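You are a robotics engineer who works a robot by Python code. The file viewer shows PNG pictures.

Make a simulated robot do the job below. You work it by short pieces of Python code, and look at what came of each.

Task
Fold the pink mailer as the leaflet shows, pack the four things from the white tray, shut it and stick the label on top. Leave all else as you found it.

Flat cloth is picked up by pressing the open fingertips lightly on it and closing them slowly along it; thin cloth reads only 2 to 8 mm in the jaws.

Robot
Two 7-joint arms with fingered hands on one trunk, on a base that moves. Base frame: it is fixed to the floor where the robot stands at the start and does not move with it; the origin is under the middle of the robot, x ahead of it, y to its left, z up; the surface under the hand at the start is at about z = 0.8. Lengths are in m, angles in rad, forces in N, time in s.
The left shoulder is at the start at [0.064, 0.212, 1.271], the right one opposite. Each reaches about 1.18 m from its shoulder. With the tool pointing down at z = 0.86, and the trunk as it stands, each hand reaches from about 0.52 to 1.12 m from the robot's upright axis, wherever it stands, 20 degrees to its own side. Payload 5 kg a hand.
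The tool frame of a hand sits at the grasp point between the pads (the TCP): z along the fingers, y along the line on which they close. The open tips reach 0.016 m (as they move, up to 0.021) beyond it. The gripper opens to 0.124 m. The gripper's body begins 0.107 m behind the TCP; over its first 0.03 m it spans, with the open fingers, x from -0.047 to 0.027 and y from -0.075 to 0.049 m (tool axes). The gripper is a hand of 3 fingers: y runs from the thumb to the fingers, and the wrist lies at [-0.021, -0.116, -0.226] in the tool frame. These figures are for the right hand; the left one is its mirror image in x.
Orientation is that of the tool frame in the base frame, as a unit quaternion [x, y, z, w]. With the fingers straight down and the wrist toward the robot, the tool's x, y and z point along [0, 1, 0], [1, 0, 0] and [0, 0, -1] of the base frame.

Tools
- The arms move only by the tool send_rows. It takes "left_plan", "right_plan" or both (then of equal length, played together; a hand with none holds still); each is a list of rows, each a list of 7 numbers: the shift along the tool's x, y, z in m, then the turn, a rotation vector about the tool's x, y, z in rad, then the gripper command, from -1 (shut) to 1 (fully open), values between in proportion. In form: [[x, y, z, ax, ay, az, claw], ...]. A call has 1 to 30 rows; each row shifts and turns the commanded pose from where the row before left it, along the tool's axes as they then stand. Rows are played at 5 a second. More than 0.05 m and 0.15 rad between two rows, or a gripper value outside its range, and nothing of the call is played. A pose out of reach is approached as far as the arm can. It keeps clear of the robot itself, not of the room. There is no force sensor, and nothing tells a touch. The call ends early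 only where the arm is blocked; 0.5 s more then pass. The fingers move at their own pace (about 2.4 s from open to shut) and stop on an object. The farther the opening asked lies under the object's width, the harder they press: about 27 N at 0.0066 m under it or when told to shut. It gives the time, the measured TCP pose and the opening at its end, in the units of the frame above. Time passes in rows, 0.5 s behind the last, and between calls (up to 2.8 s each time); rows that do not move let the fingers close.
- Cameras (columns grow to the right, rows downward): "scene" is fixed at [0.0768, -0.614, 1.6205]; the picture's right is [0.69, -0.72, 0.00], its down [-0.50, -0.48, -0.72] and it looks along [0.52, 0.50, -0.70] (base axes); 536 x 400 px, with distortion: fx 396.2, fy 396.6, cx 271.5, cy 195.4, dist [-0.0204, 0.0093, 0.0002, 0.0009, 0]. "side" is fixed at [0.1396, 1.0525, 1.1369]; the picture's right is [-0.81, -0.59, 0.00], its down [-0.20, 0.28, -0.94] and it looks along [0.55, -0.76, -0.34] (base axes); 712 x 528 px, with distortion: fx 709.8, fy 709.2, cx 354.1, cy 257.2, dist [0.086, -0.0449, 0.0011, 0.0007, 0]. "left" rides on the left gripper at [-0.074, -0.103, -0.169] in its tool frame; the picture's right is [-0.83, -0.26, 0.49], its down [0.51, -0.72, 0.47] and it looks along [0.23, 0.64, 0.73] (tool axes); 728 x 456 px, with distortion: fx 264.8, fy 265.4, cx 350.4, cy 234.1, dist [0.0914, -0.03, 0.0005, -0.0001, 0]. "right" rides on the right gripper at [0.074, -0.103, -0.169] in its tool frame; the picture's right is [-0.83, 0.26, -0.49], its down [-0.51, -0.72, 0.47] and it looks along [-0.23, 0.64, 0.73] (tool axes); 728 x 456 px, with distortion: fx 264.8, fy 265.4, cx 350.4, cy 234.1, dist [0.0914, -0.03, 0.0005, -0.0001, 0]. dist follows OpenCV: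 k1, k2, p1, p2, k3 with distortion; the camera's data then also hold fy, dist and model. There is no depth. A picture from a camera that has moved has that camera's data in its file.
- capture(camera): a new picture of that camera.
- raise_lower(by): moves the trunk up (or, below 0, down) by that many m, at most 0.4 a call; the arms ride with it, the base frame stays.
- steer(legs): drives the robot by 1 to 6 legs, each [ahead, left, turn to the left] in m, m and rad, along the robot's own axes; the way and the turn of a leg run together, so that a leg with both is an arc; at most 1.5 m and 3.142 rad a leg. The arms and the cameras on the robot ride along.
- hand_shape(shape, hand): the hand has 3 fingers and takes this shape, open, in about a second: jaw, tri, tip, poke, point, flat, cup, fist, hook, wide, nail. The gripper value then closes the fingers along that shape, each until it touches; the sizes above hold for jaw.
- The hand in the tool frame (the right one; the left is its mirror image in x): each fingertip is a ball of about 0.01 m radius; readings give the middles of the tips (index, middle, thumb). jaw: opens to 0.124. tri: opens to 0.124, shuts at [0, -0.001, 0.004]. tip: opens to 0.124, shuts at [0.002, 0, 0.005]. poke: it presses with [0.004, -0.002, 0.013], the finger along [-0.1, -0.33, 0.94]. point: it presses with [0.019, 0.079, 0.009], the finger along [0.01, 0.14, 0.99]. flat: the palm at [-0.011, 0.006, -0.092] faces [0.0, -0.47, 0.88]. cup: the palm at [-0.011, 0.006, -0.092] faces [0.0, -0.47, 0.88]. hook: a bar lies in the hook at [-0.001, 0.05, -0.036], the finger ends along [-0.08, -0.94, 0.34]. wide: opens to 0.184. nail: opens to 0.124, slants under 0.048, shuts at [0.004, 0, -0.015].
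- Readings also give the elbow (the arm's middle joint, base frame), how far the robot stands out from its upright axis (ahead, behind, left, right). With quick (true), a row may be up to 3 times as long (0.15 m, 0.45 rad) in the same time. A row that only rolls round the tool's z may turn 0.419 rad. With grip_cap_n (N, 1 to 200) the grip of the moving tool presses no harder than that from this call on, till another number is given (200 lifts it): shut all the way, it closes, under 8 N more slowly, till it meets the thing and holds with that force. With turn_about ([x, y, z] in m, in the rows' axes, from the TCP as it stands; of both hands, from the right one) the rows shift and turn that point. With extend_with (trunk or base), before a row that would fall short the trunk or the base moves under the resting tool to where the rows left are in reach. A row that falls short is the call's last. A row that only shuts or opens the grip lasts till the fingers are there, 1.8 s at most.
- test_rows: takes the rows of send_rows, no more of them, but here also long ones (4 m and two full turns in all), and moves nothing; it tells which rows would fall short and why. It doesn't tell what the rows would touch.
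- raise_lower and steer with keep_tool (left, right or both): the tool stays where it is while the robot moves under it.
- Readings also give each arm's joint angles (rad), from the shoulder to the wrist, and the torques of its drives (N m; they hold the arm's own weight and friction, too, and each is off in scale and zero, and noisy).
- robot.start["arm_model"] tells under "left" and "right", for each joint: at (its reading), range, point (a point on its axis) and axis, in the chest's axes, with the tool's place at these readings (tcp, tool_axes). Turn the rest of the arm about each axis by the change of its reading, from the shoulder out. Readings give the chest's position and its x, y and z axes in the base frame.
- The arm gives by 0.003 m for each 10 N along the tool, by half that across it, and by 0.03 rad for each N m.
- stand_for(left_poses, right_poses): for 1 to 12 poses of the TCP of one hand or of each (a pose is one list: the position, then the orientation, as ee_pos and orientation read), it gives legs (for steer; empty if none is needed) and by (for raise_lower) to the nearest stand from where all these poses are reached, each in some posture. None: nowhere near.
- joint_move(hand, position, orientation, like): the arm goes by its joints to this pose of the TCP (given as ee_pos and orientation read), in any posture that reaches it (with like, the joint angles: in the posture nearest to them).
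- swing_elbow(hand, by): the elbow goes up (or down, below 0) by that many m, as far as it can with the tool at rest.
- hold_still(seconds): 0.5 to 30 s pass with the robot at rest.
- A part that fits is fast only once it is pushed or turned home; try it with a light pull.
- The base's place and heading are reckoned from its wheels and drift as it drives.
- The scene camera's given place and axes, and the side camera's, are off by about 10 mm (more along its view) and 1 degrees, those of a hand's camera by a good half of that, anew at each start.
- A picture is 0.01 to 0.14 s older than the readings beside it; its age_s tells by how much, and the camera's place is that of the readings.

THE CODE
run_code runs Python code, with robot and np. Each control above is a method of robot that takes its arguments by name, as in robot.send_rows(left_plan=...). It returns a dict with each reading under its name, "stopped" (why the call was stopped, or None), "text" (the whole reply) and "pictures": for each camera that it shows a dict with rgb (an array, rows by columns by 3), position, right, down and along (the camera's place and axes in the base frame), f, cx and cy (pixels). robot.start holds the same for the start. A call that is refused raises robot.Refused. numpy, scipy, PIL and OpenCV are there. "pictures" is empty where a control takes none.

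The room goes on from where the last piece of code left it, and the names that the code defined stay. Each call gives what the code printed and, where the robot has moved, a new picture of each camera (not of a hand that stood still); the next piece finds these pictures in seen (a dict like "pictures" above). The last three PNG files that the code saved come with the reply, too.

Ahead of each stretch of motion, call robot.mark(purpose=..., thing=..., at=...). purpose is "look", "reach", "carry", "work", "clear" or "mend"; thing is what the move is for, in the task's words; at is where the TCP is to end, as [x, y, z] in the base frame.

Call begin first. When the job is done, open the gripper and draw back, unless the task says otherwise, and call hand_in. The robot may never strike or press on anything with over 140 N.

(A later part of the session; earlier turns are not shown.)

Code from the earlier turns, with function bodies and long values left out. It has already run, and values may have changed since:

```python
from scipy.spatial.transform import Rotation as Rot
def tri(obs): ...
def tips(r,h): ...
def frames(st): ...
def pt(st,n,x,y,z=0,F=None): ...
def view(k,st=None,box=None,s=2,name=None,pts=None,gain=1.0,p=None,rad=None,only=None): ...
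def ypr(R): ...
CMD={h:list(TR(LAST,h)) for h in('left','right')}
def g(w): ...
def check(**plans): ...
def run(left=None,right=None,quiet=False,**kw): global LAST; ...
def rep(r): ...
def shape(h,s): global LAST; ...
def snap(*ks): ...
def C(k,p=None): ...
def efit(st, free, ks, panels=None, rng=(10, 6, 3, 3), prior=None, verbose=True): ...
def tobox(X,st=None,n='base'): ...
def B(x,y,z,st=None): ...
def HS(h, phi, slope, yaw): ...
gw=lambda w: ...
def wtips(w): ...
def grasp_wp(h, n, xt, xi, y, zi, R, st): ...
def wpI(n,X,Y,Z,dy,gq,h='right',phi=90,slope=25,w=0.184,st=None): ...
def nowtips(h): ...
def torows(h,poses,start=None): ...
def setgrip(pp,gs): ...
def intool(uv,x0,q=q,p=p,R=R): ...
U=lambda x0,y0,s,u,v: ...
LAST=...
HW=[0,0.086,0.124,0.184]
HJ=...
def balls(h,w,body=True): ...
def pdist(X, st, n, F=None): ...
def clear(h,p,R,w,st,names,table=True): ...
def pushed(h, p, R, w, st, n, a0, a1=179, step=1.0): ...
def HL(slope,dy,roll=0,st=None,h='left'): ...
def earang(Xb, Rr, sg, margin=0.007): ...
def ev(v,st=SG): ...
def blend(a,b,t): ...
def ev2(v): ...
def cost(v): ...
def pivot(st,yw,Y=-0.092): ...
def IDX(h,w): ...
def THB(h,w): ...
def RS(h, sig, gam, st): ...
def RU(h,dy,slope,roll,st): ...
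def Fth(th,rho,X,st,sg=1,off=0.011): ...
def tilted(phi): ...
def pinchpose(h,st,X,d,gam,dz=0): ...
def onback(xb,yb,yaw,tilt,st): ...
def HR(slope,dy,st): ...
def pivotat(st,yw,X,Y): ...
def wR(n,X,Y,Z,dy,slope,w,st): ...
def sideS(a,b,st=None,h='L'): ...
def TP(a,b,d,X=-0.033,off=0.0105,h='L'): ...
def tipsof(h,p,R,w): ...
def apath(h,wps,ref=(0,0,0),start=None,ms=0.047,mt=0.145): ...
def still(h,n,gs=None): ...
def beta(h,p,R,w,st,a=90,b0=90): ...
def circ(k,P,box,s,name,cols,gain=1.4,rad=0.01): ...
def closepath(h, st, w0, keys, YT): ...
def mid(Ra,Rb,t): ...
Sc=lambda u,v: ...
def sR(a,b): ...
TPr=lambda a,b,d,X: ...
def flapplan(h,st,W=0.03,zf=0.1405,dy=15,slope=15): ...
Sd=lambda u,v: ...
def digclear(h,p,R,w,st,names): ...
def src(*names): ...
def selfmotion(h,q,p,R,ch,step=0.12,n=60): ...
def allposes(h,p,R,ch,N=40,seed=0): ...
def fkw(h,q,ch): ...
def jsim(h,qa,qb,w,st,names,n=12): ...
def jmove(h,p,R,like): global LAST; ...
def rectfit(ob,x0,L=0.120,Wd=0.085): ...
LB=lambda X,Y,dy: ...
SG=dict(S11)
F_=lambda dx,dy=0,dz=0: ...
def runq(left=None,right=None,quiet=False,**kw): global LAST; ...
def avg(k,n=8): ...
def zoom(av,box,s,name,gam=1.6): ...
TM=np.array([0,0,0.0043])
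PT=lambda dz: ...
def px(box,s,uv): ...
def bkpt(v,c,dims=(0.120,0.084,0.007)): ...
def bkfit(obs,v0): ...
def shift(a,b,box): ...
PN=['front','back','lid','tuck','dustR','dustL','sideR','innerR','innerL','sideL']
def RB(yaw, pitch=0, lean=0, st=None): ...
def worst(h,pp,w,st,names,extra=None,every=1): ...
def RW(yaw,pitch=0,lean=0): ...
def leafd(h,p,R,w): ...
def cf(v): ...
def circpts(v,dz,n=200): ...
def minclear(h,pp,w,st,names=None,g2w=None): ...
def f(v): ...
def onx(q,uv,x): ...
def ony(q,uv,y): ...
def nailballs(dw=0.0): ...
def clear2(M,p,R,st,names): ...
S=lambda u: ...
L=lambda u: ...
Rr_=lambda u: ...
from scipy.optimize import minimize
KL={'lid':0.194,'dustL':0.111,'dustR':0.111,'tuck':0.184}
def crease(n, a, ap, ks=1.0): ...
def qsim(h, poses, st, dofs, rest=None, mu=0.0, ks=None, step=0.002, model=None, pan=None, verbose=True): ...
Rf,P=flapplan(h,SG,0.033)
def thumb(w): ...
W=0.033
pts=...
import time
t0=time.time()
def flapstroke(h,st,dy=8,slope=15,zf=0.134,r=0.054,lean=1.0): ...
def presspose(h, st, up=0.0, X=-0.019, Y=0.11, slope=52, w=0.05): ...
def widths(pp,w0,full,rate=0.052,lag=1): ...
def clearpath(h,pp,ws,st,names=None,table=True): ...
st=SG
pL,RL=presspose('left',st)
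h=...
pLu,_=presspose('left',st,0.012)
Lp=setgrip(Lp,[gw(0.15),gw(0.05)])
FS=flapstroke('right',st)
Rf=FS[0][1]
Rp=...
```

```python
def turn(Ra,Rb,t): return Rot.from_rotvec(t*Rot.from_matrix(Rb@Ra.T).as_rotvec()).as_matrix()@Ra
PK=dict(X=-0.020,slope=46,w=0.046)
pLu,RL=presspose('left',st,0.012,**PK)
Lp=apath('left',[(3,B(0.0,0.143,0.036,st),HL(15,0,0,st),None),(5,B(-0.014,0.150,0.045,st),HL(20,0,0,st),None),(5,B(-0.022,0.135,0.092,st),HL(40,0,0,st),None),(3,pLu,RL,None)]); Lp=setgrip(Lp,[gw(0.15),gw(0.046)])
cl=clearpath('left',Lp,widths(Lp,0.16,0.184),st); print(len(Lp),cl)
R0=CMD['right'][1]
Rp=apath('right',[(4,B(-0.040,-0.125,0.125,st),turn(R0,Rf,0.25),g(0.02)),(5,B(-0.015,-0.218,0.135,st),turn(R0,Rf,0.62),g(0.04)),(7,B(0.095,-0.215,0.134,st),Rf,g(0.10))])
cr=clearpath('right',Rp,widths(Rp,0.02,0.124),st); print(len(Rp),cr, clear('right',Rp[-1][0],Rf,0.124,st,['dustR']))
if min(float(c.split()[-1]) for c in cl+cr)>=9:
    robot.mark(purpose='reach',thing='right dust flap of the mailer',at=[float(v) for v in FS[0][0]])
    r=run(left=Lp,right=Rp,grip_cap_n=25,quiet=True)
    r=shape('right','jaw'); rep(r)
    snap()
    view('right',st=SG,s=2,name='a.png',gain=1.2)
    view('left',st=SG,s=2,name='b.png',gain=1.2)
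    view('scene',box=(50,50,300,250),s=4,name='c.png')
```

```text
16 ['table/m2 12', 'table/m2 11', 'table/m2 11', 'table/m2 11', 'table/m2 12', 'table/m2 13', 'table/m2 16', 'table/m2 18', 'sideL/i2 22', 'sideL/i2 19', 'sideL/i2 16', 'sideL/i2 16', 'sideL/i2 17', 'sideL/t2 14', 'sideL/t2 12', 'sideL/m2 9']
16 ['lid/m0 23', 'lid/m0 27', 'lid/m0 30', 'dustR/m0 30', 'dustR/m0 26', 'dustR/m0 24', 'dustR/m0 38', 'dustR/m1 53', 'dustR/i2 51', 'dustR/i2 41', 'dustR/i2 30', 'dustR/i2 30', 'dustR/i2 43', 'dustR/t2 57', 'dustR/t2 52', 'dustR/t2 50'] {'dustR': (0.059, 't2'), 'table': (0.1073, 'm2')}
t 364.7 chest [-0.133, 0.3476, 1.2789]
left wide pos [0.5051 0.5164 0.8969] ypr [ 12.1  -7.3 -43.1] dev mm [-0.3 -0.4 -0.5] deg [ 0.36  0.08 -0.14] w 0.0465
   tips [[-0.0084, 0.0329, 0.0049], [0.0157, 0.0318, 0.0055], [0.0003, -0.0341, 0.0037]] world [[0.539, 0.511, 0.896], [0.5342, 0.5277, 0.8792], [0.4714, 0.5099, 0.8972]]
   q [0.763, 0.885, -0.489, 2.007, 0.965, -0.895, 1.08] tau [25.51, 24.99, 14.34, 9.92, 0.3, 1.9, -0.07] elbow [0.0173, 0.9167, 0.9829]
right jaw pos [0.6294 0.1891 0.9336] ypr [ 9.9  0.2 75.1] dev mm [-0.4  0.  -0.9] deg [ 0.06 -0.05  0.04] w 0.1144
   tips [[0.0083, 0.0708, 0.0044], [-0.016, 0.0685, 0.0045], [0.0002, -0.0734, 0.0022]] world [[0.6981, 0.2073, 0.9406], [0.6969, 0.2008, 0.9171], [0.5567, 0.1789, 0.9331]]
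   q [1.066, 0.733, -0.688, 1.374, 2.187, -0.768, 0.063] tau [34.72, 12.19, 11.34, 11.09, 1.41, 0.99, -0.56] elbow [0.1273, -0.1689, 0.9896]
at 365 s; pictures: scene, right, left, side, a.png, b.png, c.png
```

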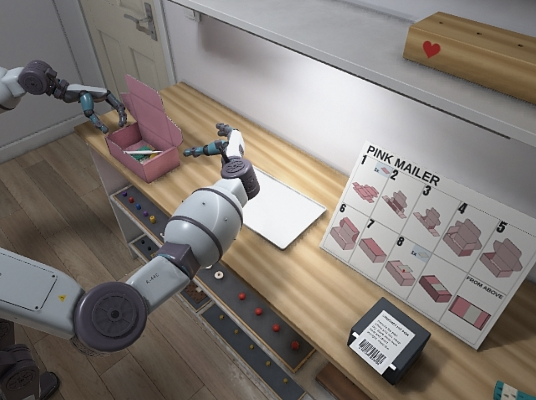

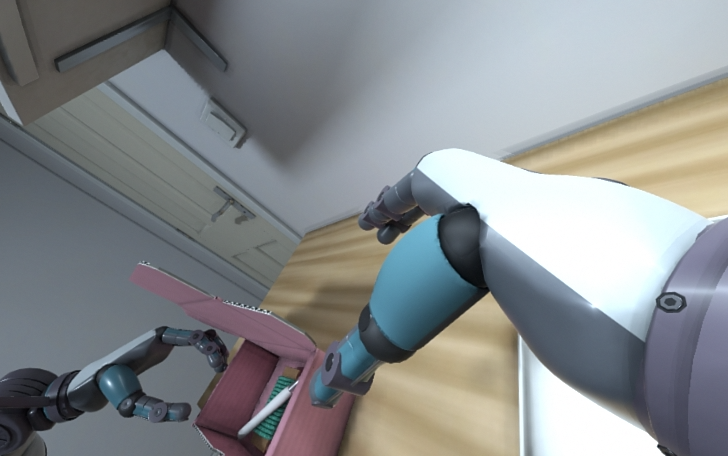

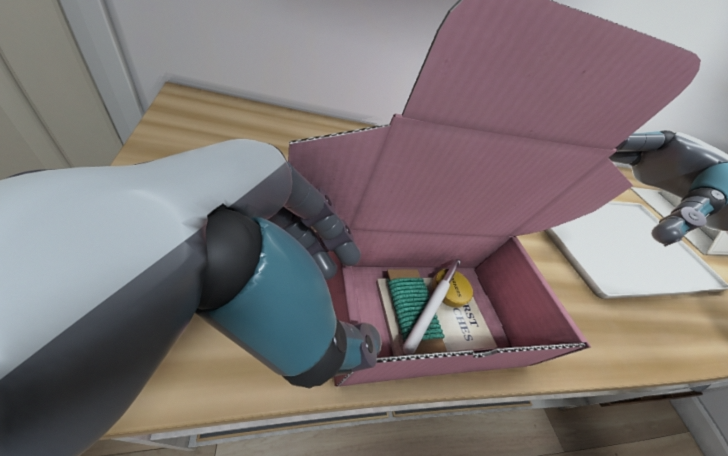

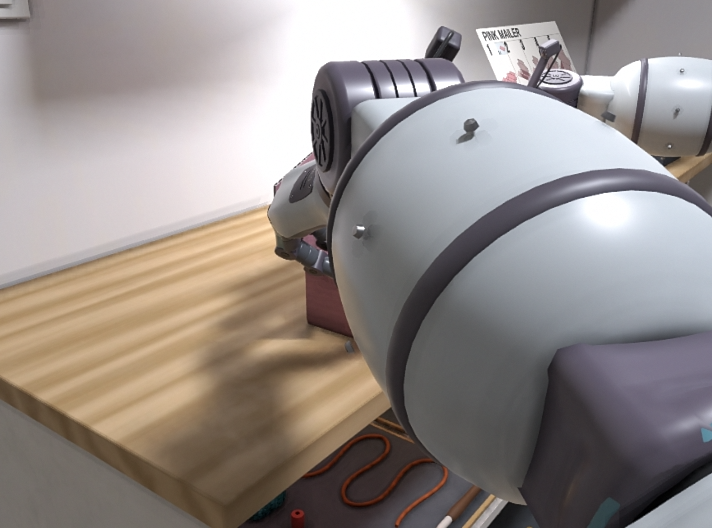

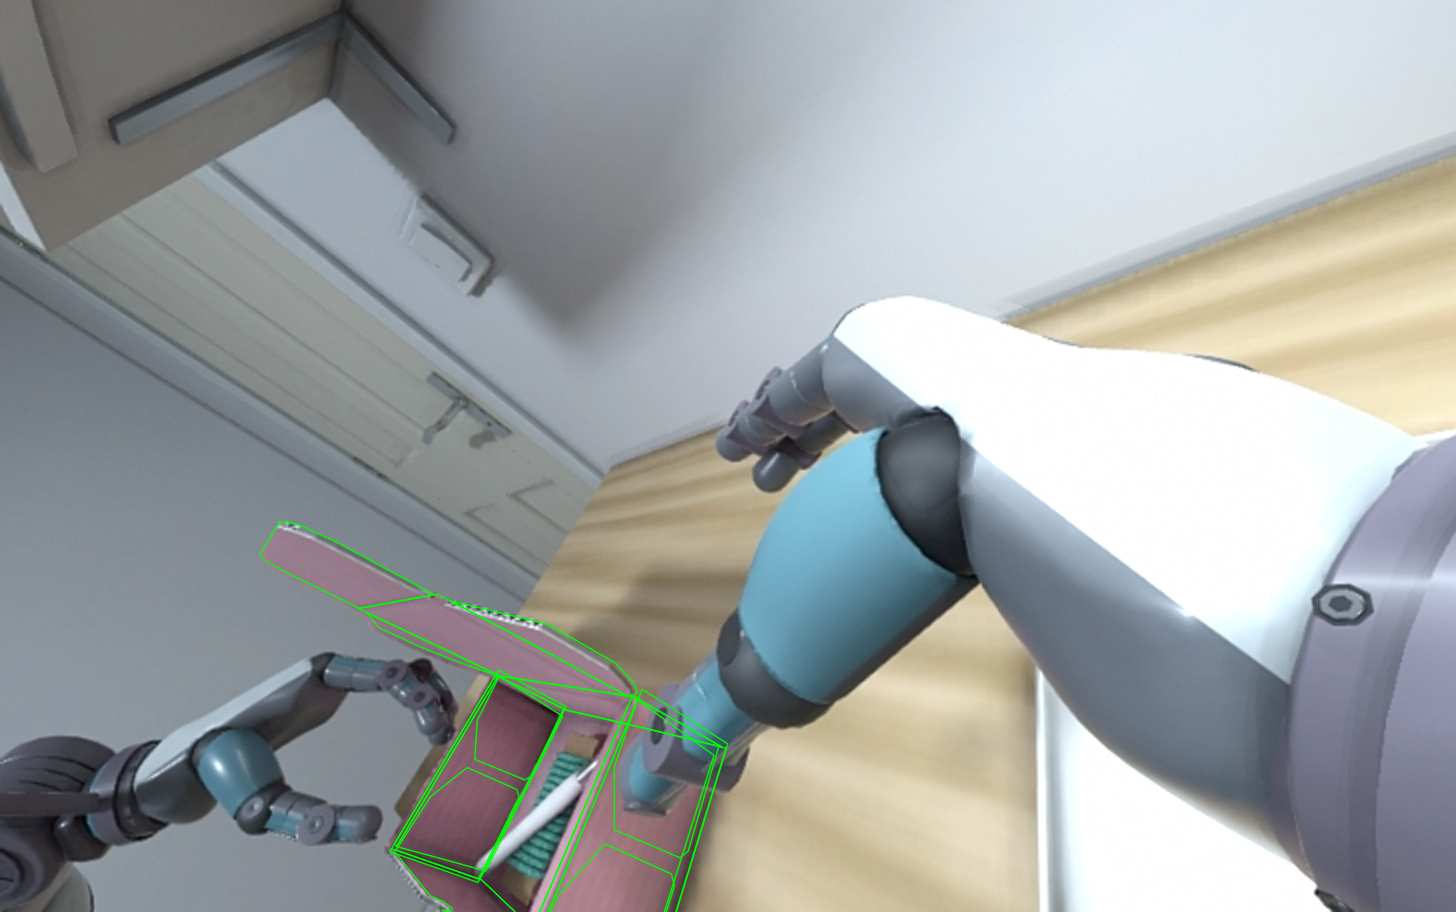

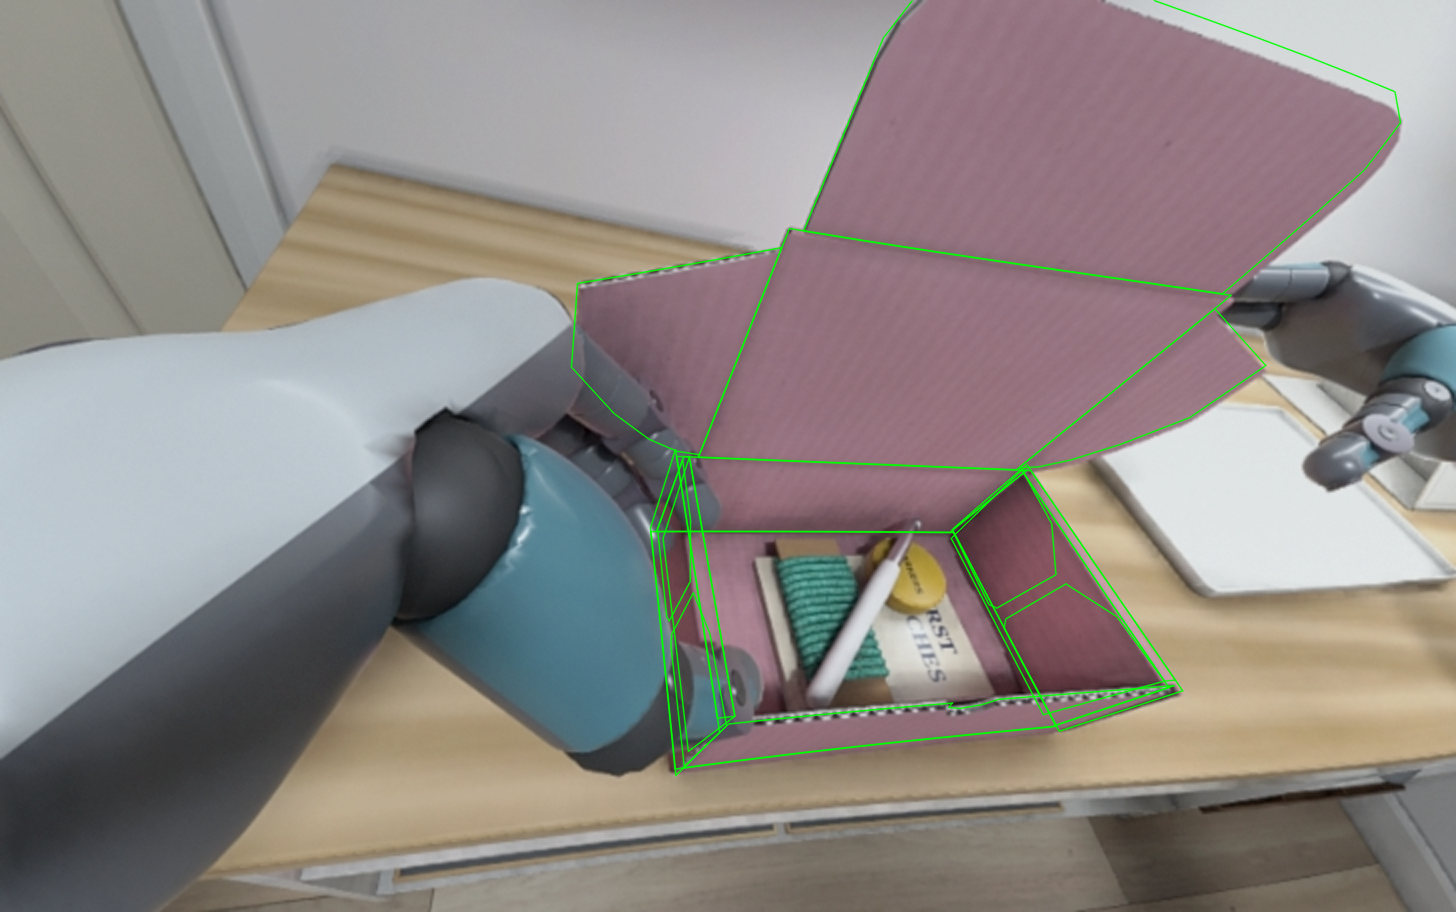

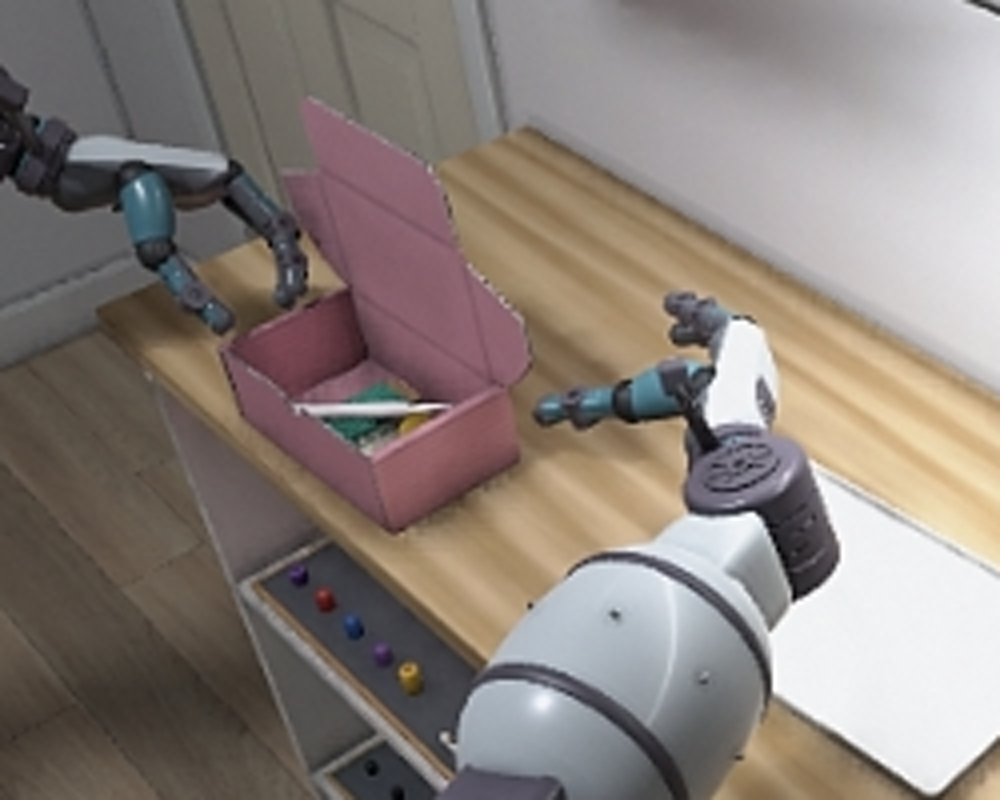

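```python
ql,qr=C('left'),C('right')
X,e=tri([(ql,(410,347.5)),(qr,(242.5,431))]); print('hook butt',np.round(tobox(X,SG),4),e)
def through(h,poses,ns,gf,start=None): return apath(h,[(n,p,R,gf(w)) for n,(p,R,w) in zip(ns,poses)],start=start)
pLp,RL=presspose('left',st,-0.0045,**PK)
Lp=apath('left',[(4,pLp,RL,None)])
TT=lambda X,Y,z,w:(B(X,Y,z,st)-Rf@thumb(w),Rf,w)
pre=[TT(0.078,-0.205,0.134,0.06),TT(0.084,-0.165,0.134,0.06)]
Rp=through('right',pre+FS[1:4],[4,3,2,3,3],g); Rp=setgrip(Rp,[g(0.06)])
print(clearpath('right',Rp[:9],widths(Rp,0.124,0.124),st))
robot.mark(purpose='work',thing='right dust flap of the mailer',at=[float(v) for v in FS[-1][0]])
r=run(left=Lp,right=Rp)
snap()
s1=dict(SG,lid=15,dustR=42)
view('right',st=s1,s=2,name='a.png',gain=1.2)
view('left',st=s1,s=2,name='b.png',gain=1.2)
view('scene',box=(50,50,300,250),s=4,name='c.png',st=s1)
```

```text
hook butt [-0.0451  0.0451  0.0335] [0.6562371292725228, 0.5272977066306862]
['dustR/t2 55', 'dustR/t2 48', 'dustR/t2 41', 'dustR/t2 36', 'dustR/t2 26', 'dustR/t2 17', 'dustR/t2 17', 'dustR/t2 12', 'dustR/t2 2']
t 369.0 chest [-0.1356, 0.3466, 1.2794]
left wide pos [0.5059 0.5177 0.8881] ypr [ 12.8  -8.4 -43.6] dev mm [0.5 0.9 7.2] deg [-0.23  0.73 -0.13] w 0.0459
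   tips [[-0.0084, 0.0329, 0.0049], [0.0157, 0.0318, 0.0055], [-0.0012, -0.033, 0.0037]] world [[0.5398, 0.5123, 0.8869], [0.5348, 0.5288, 0.87], [0.4736, 0.5103, 0.8898]]
   q [0.766, 0.887, -0.503, 1.99, 0.977, -0.88, 1.075] tau [17.24, 25.36, 8.23, 4.82, -0.98, -0.9, -0.92] elbow [0.0218, 0.9177, 0.9827]
right jaw pos [0.5889 0.2605 0.9242] ypr [10.2  0.4 75.1] dev mm [ 0.2  0.5 -0.6] deg [ 0.13 -0.08  0.22] w 0.0601
   tips [[0.0086, 0.0401, 0.0053], [-0.0155, 0.0388, 0.0056], [0.0006, -0.0415, 0.0031]] world [[0.6271, 0.2746, 0.9312], [0.6269, 0.2685, 0.9079], [0.5475, 0.2565, 0.9239]]
   q [1.026, 0.738, -0.766, 1.539, 2.11, -0.604, 0.157] tau [33.75, 10.79, 10.88, 10.43, 1.25, 0.84, -0.65] elbow [0.113, -0.1681, 0.9798]
at 369 s; pictures: scene, right, left, side, a.png, b.png, c.png
```

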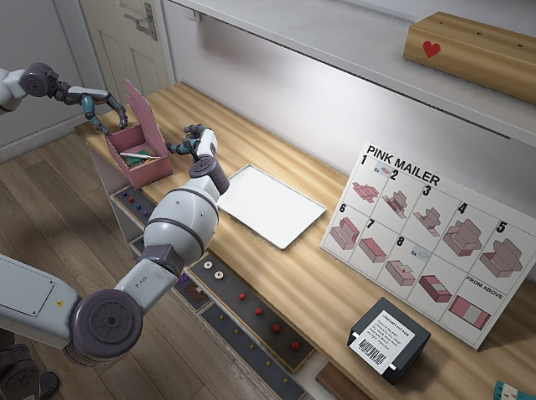

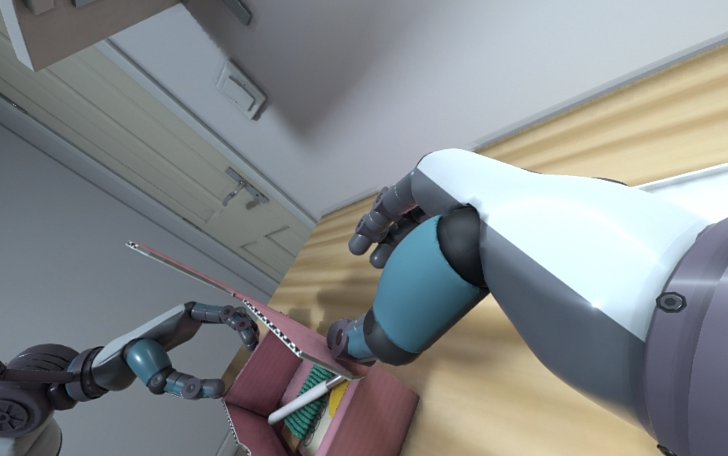

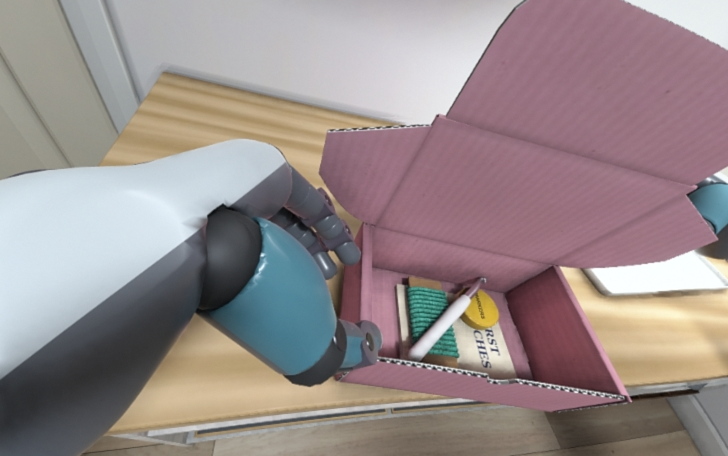

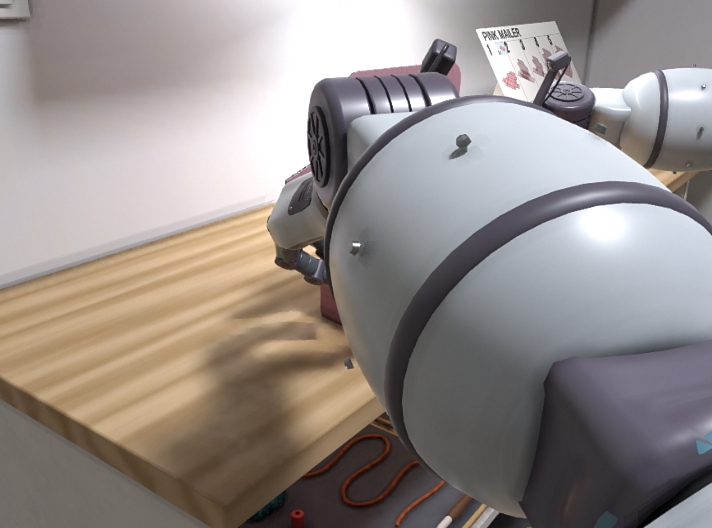

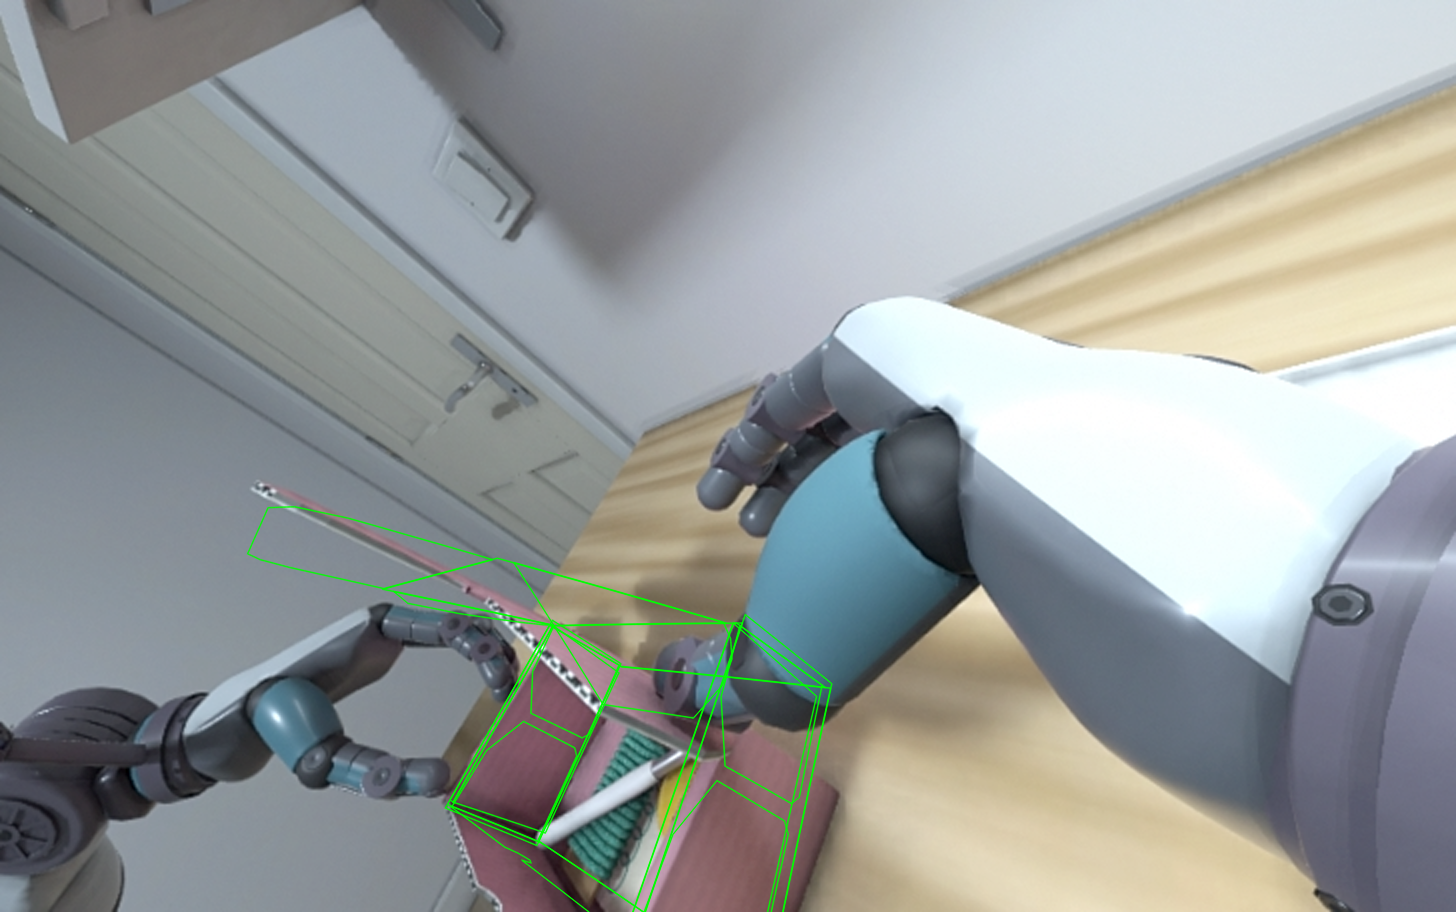

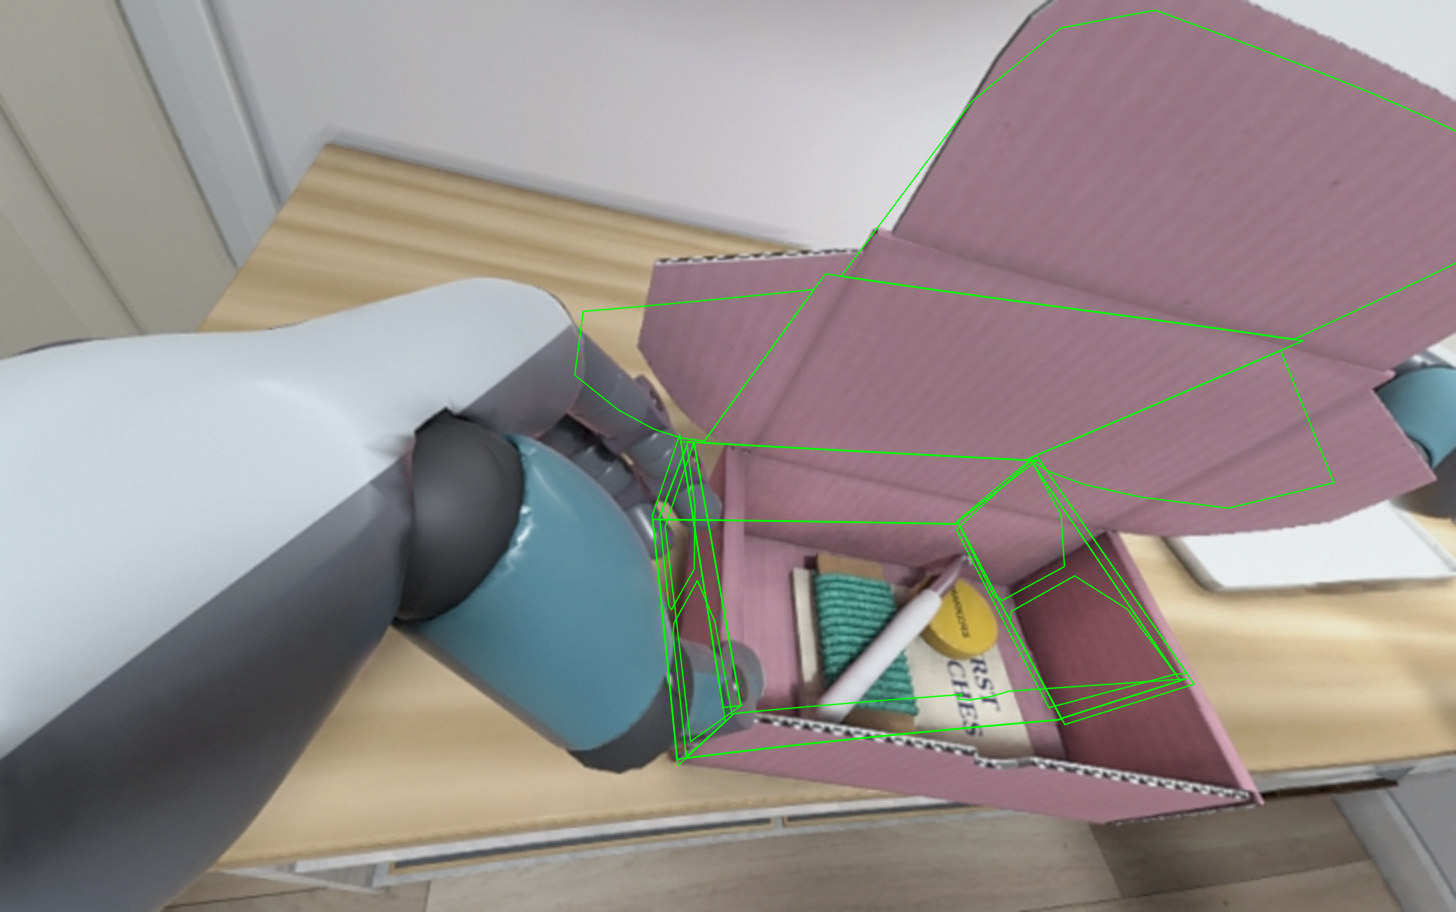

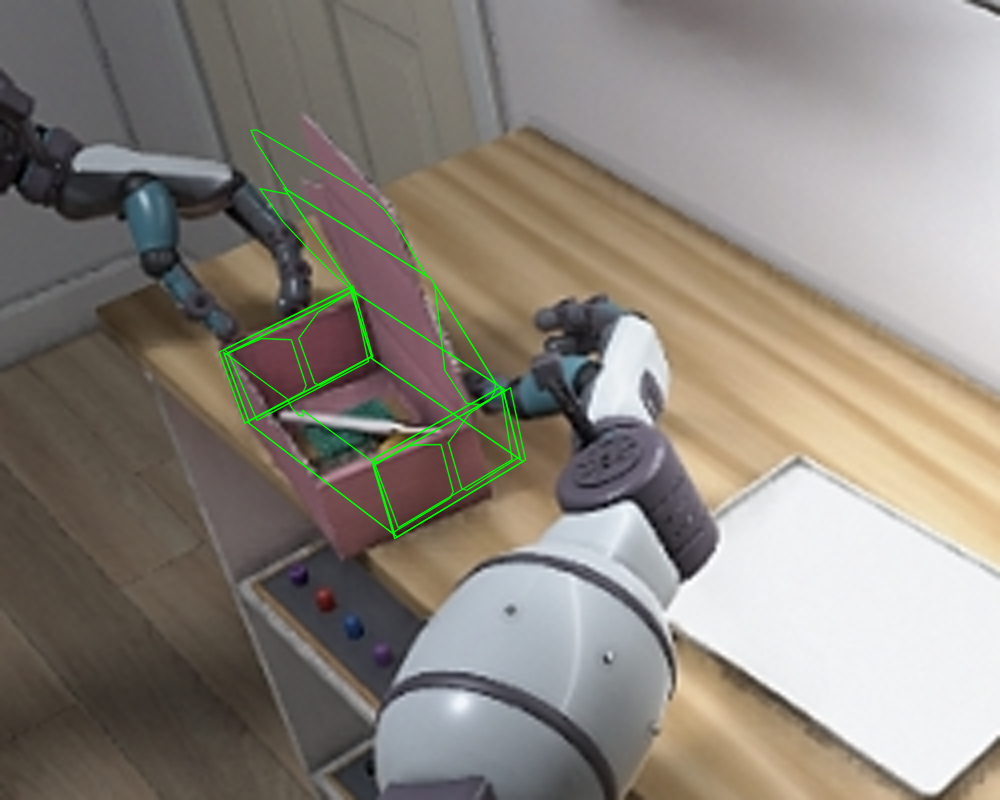

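```python
s0=dict(SG,x=0.508,y=0.392,yaw=-9.5,lid=2,dustR=5)
s1=efit(s0,['x','y','yaw','lid','dustR','tuck','dustL'],['left','scene','right'],rng=(14,10,6,3,3))
view('right',st=s1,box=(100,200,460,456),s=4,name='a.png',gain=1.2)
view('left',st=s1,s=2,name='b.png',gain=1.2)
view('scene',box=(80,60,220,200),s=7,name='c.png',st=s1)
for h in('left','right'): print(h,np.round(tobox(tips(LAST,h),s1),4).tolist())
```

```text
{'x': 0.5057, 'y': 0.3927, 'yaw': -10.9309, 'lid': 1.5342, 'dustR': 8.1764, 'tuck': 1.5803, 'dustL': 1.0935} n 762 med 0.89 {'le:base': 45, 'le:front': 34, 'le:lid': 3, 'le:tuck': 11, 'le:ebL': 1, 'le:dustL': 28, 'le:sideL': 16, 'le:spineL': 1, 'le:dustR': 27, 'le:sideR': 32, 'le:spineR': 19, 'sc:base': 27, 'sc:front': 44, 'sc:back': 2, 'sc:lid': 24, 'sc:tuck': 35, 'sc:ebL': 4, 'sc:efL': 16, 'sc:dustL': 22, 'sc:sideL': 30, 'sc:spineL': 35, 'sc:innerL': 24, 'sc:efR': 1, 'sc:dustR': 40, 'sc:sideR': 2, 'sc:innerR': 1, 'ri:base': 17, 'ri:front': 15, 'ri:back': 52, 'ri:lid': 39, 'ri:tuck': 3, 'ri:ebL': 8, 'ri:dustL': 21, 'ri:sideL': 27, 'ri:spineL': 25, 'ri:innerL': 11, 'ri:dustR': 12, 'ri:sideR': 8}
left [[0.0108, 0.124, 0.0857], [0.0028, 0.1392, 0.0687], [-0.0538, 0.1094, 0.0885]]
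right [[0.1417, -0.0929, 0.13], [0.1426, -0.0989, 0.1066], [0.0669, -0.1258, 0.1227]]
at 369 s; pictures: a.png, b.png, c.png
```

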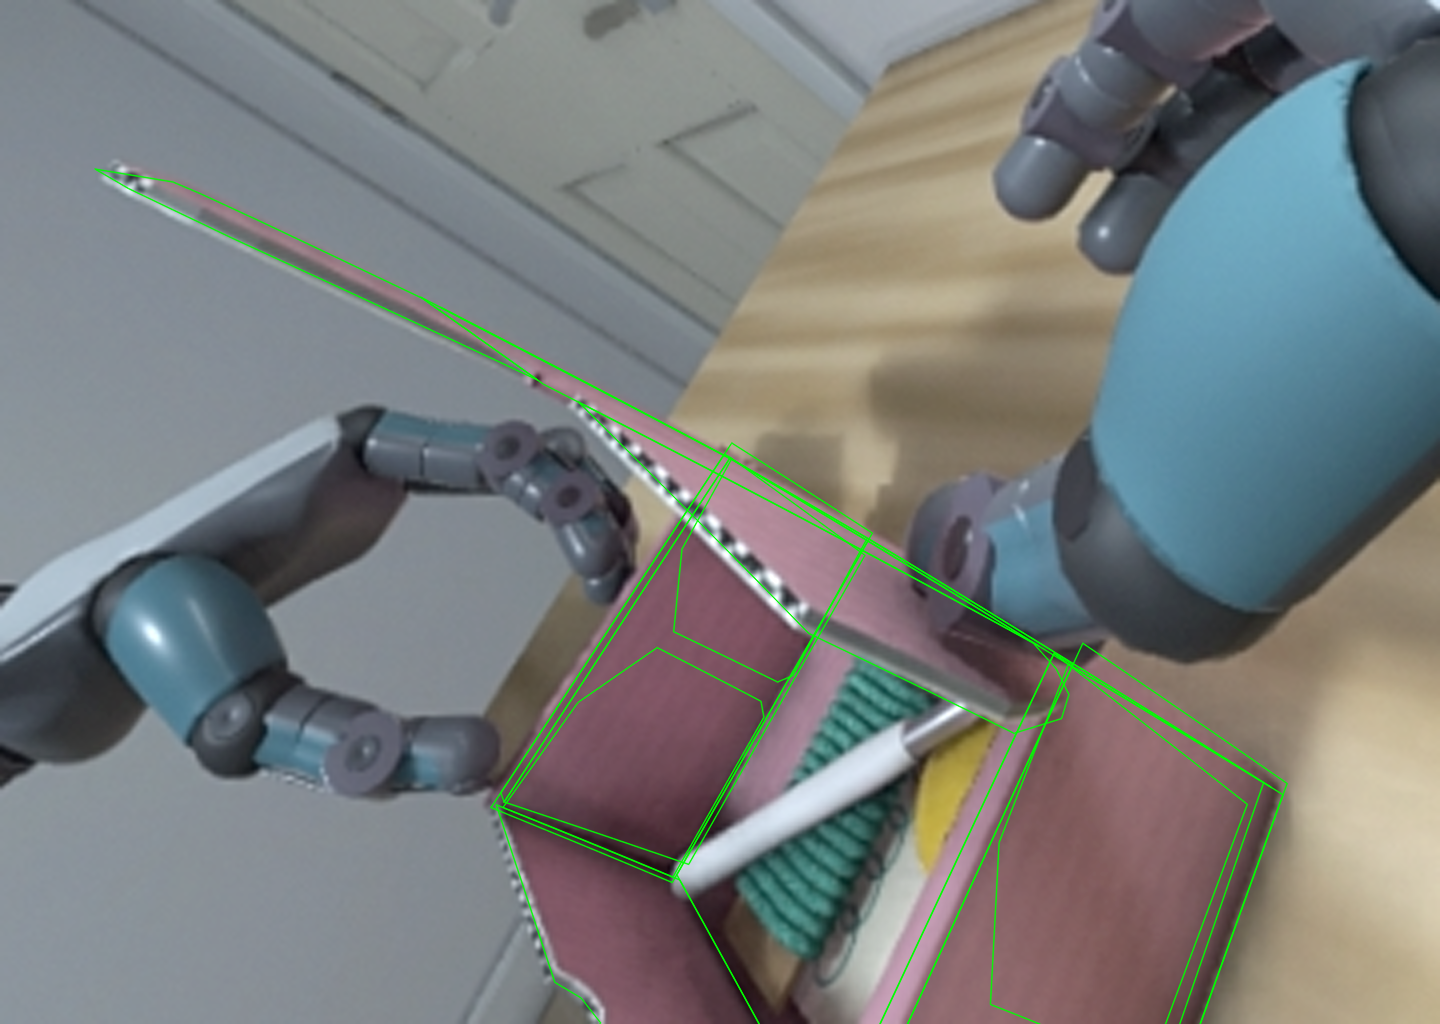

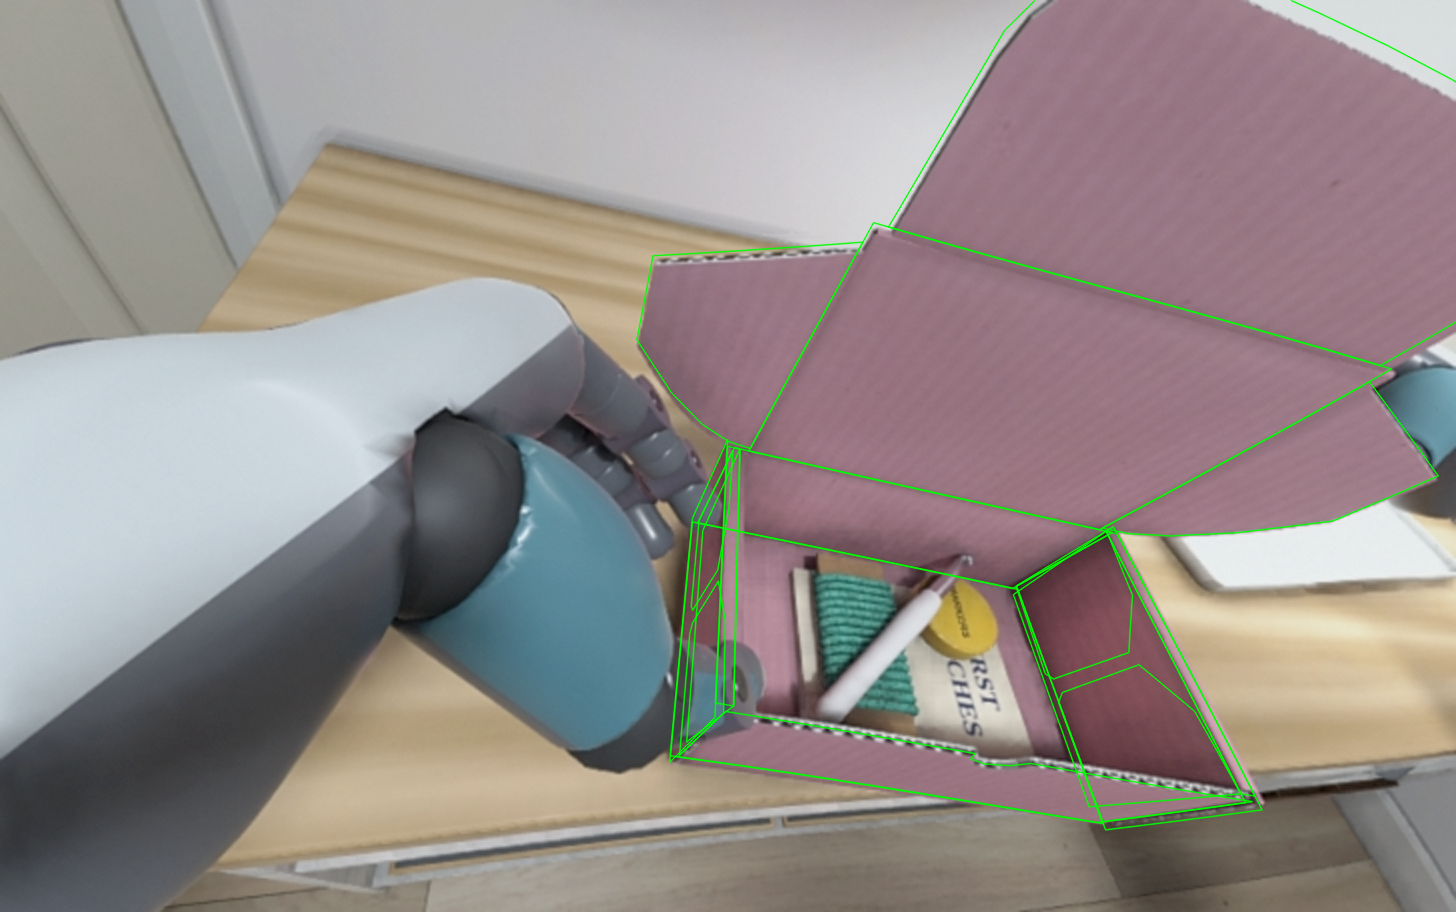

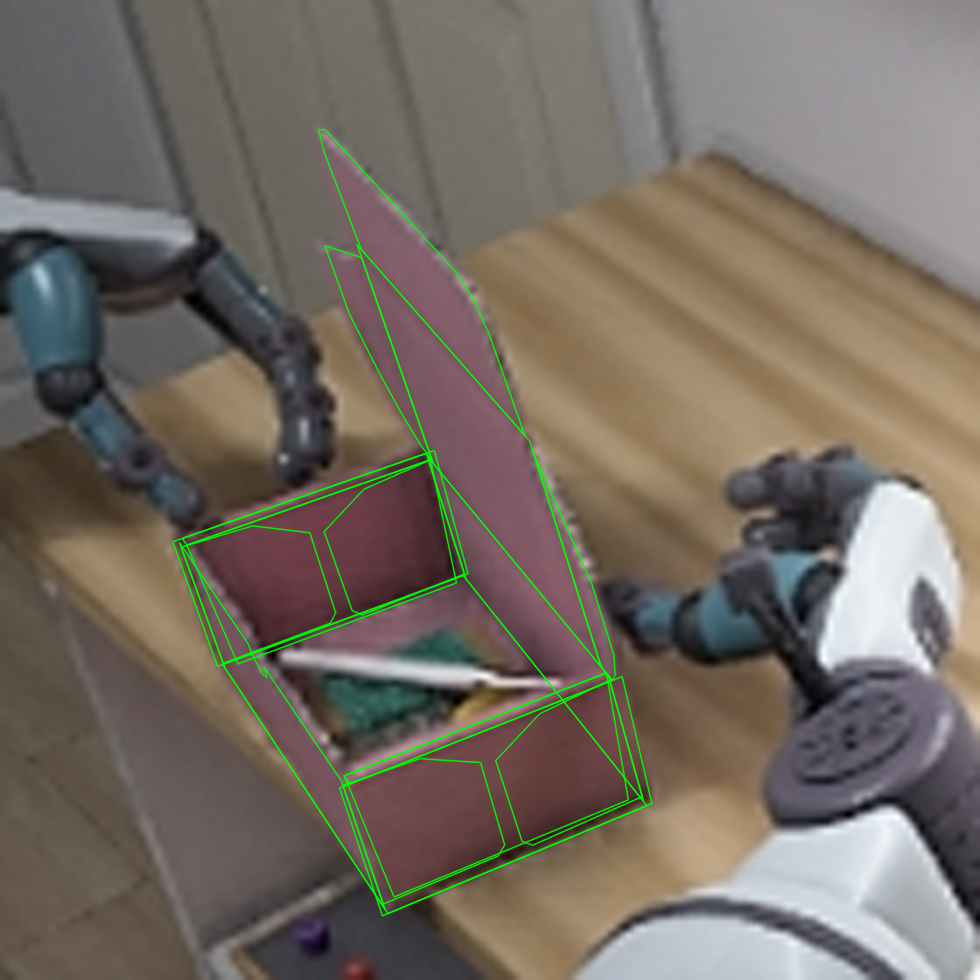

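```python
S12=dict(s1,lid=0.1,dustR=1.0,tuck=0,dustL=0); st=S12; SG=ST=S12
def tippose(h,st,Ti,Tt,slope,I=None,T=None):
    # pose that sets the index and thumb tips at the box points Ti, Tt (their distance is kept by the hand)
    R0=HS(h,90,slope,st['yaw']); Wi,Wt=B(*Ti,st),B(*Tt,st)
    a=R0@(I-T); a/=np.linalg.norm(a); b=(Wi-Wt)/np.linalg.norm(Wi-Wt); ax=np.cross(a,b)
    R=Rot.from_rotvec(ax/np.linalg.norm(ax)*np.arcsin(np.linalg.norm(ax))).as_matrix()@R0
    return (Wi+Wt)/2-R@((I+T)/2),R
IL=np.array([-0.0084,0.0329,0.0049]); TL=np.array([0.0,-0.034,0.0037])
pa,Ra=tippose('left',st,(0.0135,0.103,0.0905),(-0.0538,0.1085,0.0855),48,IL,TL)
pb,Rb=tippose('left',st,(0.0135,0.102,0.0790),(-0.0538,0.1075,0.0825),48,IL,TL)
pm,Rm=tippose('left',st,(0.012,0.119,0.0905),(-0.0538,0.109,0.0845),47,IL,TL)
Lp=apath('left',[(2,pm,Rm,None),(3,pa,Ra,None),(3,pb,Rb,None)])
print(clearpath('left',Lp,[0.046]*len(Lp),st,['dustL','lid']))
for p,R,_ in Lp: print(np.round(tobox(p+np.array([IL,[0.0157,0.0318,0.0055],TL])@R.T,st),4).tolist())
FS=flapstroke('right',st,lean=0.55); Rf=FS[0][1]
Rp=through('right',[(B(0.076,-0.137,0.126,st)-turn(CMD['right'][1],Rf,0.4)@thumb(0.06),turn(CMD['right'][1],Rf,0.4),0.06),(B(0.073,-0.153,0.133,st)-Rf@thumb(0.06),Rf,0.06)],[3,3],g)
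robot.mark(purpose='mend',thing='hold on the mailer',at=[float(v) for v in pb])
r=run(left=Lp,right=Rp)
snap()
for h in('left','right'): print(h,np.round(tobox(tips(LAST,h),st),4).tolist())
view('right',st=st,box=(100,200,460,456),s=4,name='a.png',gain=1.2)
view('left',st=st,s=2,name='b.png',gain=1.2)
view('scene',box=(80,60,220,200),s=7,name='c.png',st=st)
```

```text
['dustL/i0 32', 'dustL/m0 27', 'dustL/m0 20', 'dustL/m0 11', 'dustL/m0 7', 'dustL/m0 7', 'dustL/m0 8', 'dustL/m0 9']
[[0.0114, 0.1216, 0.0849], [0.005, 0.1373, 0.0677], [-0.0548, 0.1089, 0.082]]
[[0.0123, 0.119, 0.0898], [0.0073, 0.1351, 0.0725], [-0.0541, 0.109, 0.0837]]
[[0.0129, 0.1137, 0.0901], [0.0092, 0.1303, 0.0729], [-0.0541, 0.1089, 0.0841]]
[[0.0133, 0.1068, 0.09], [0.0111, 0.1239, 0.0732], [-0.0539, 0.1088, 0.0845]]
[[0.0134, 0.103, 0.0897], [0.0119, 0.1205, 0.0731], [-0.0537, 0.1085, 0.0848]]
[[0.0135, 0.1025, 0.0869], [0.0115, 0.1201, 0.0704], [-0.0537, 0.108, 0.0842]]
[[0.0135, 0.1022, 0.0817], [0.0106, 0.1198, 0.0654], [-0.0537, 0.1077, 0.0827]]
[[0.0134, 0.102, 0.0783], [0.0099, 0.1196, 0.0622], [-0.0537, 0.1075, 0.0817]]
t 371.1 chest [-0.1354, 0.3472, 1.2789]
left wide pos [0.5099 0.5068 0.8874] ypr [ -4.3  -8.8 -40.9] dev mm [2.6 1.6 5.8] deg [ 0.03 -0.31 -0.51] w 0.0458
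   tips [[-0.0098, 0.0321, 0.0049], [0.0157, 0.0318, 0.0055], [0.0043, -0.0329, 0.0031]] world [[0.5398, 0.4907, 0.8864], [0.5408, 0.5096, 0.8693], [0.4773, 0.5138, 0.8861]]
   q [0.937, 0.885, -0.625, 1.85, 1.319, -0.937, 0.648] tau [21.65, 23.42, 9.06, 6.4, 0.14, -0.4, -0.17] elbow [0.067, 0.9142, 1.0048]
right jaw pos [0.5889 0.2248 0.9347] ypr [-3.2 -0.4 75.2] dev mm [0.5 2.1 0.2] deg [0.17 0.09 0.14] w 0.0599
   tips [[0.0086, 0.0401, 0.0053], [-0.0155, 0.0388, 0.0056], [0.0006, -0.0415, 0.0031]] world [[0.6293, 0.2302, 0.9416], [0.6277, 0.2244, 0.9182], [0.5476, 0.23, 0.9346]]
   q [1.009, 0.878, -0.838, 1.693, 1.988, -0.307, 0.389] tau [30.62, 12.45, 13.25, 9.09, 0.71, 1.36, -0.71] elbow [0.0829, -0.2167, 1.0082]
left [[0.0149, 0.1027, 0.0852], [0.0123, 0.1215, 0.0681], [-0.0508, 0.1135, 0.0848]]
right [[0.1522, -0.1361, 0.1403], [0.1517, -0.1421, 0.117], [0.072, -0.1518, 0.1333]]
at 371 s; pictures: scene, right, left, side, a.png, b.png, c.png
```

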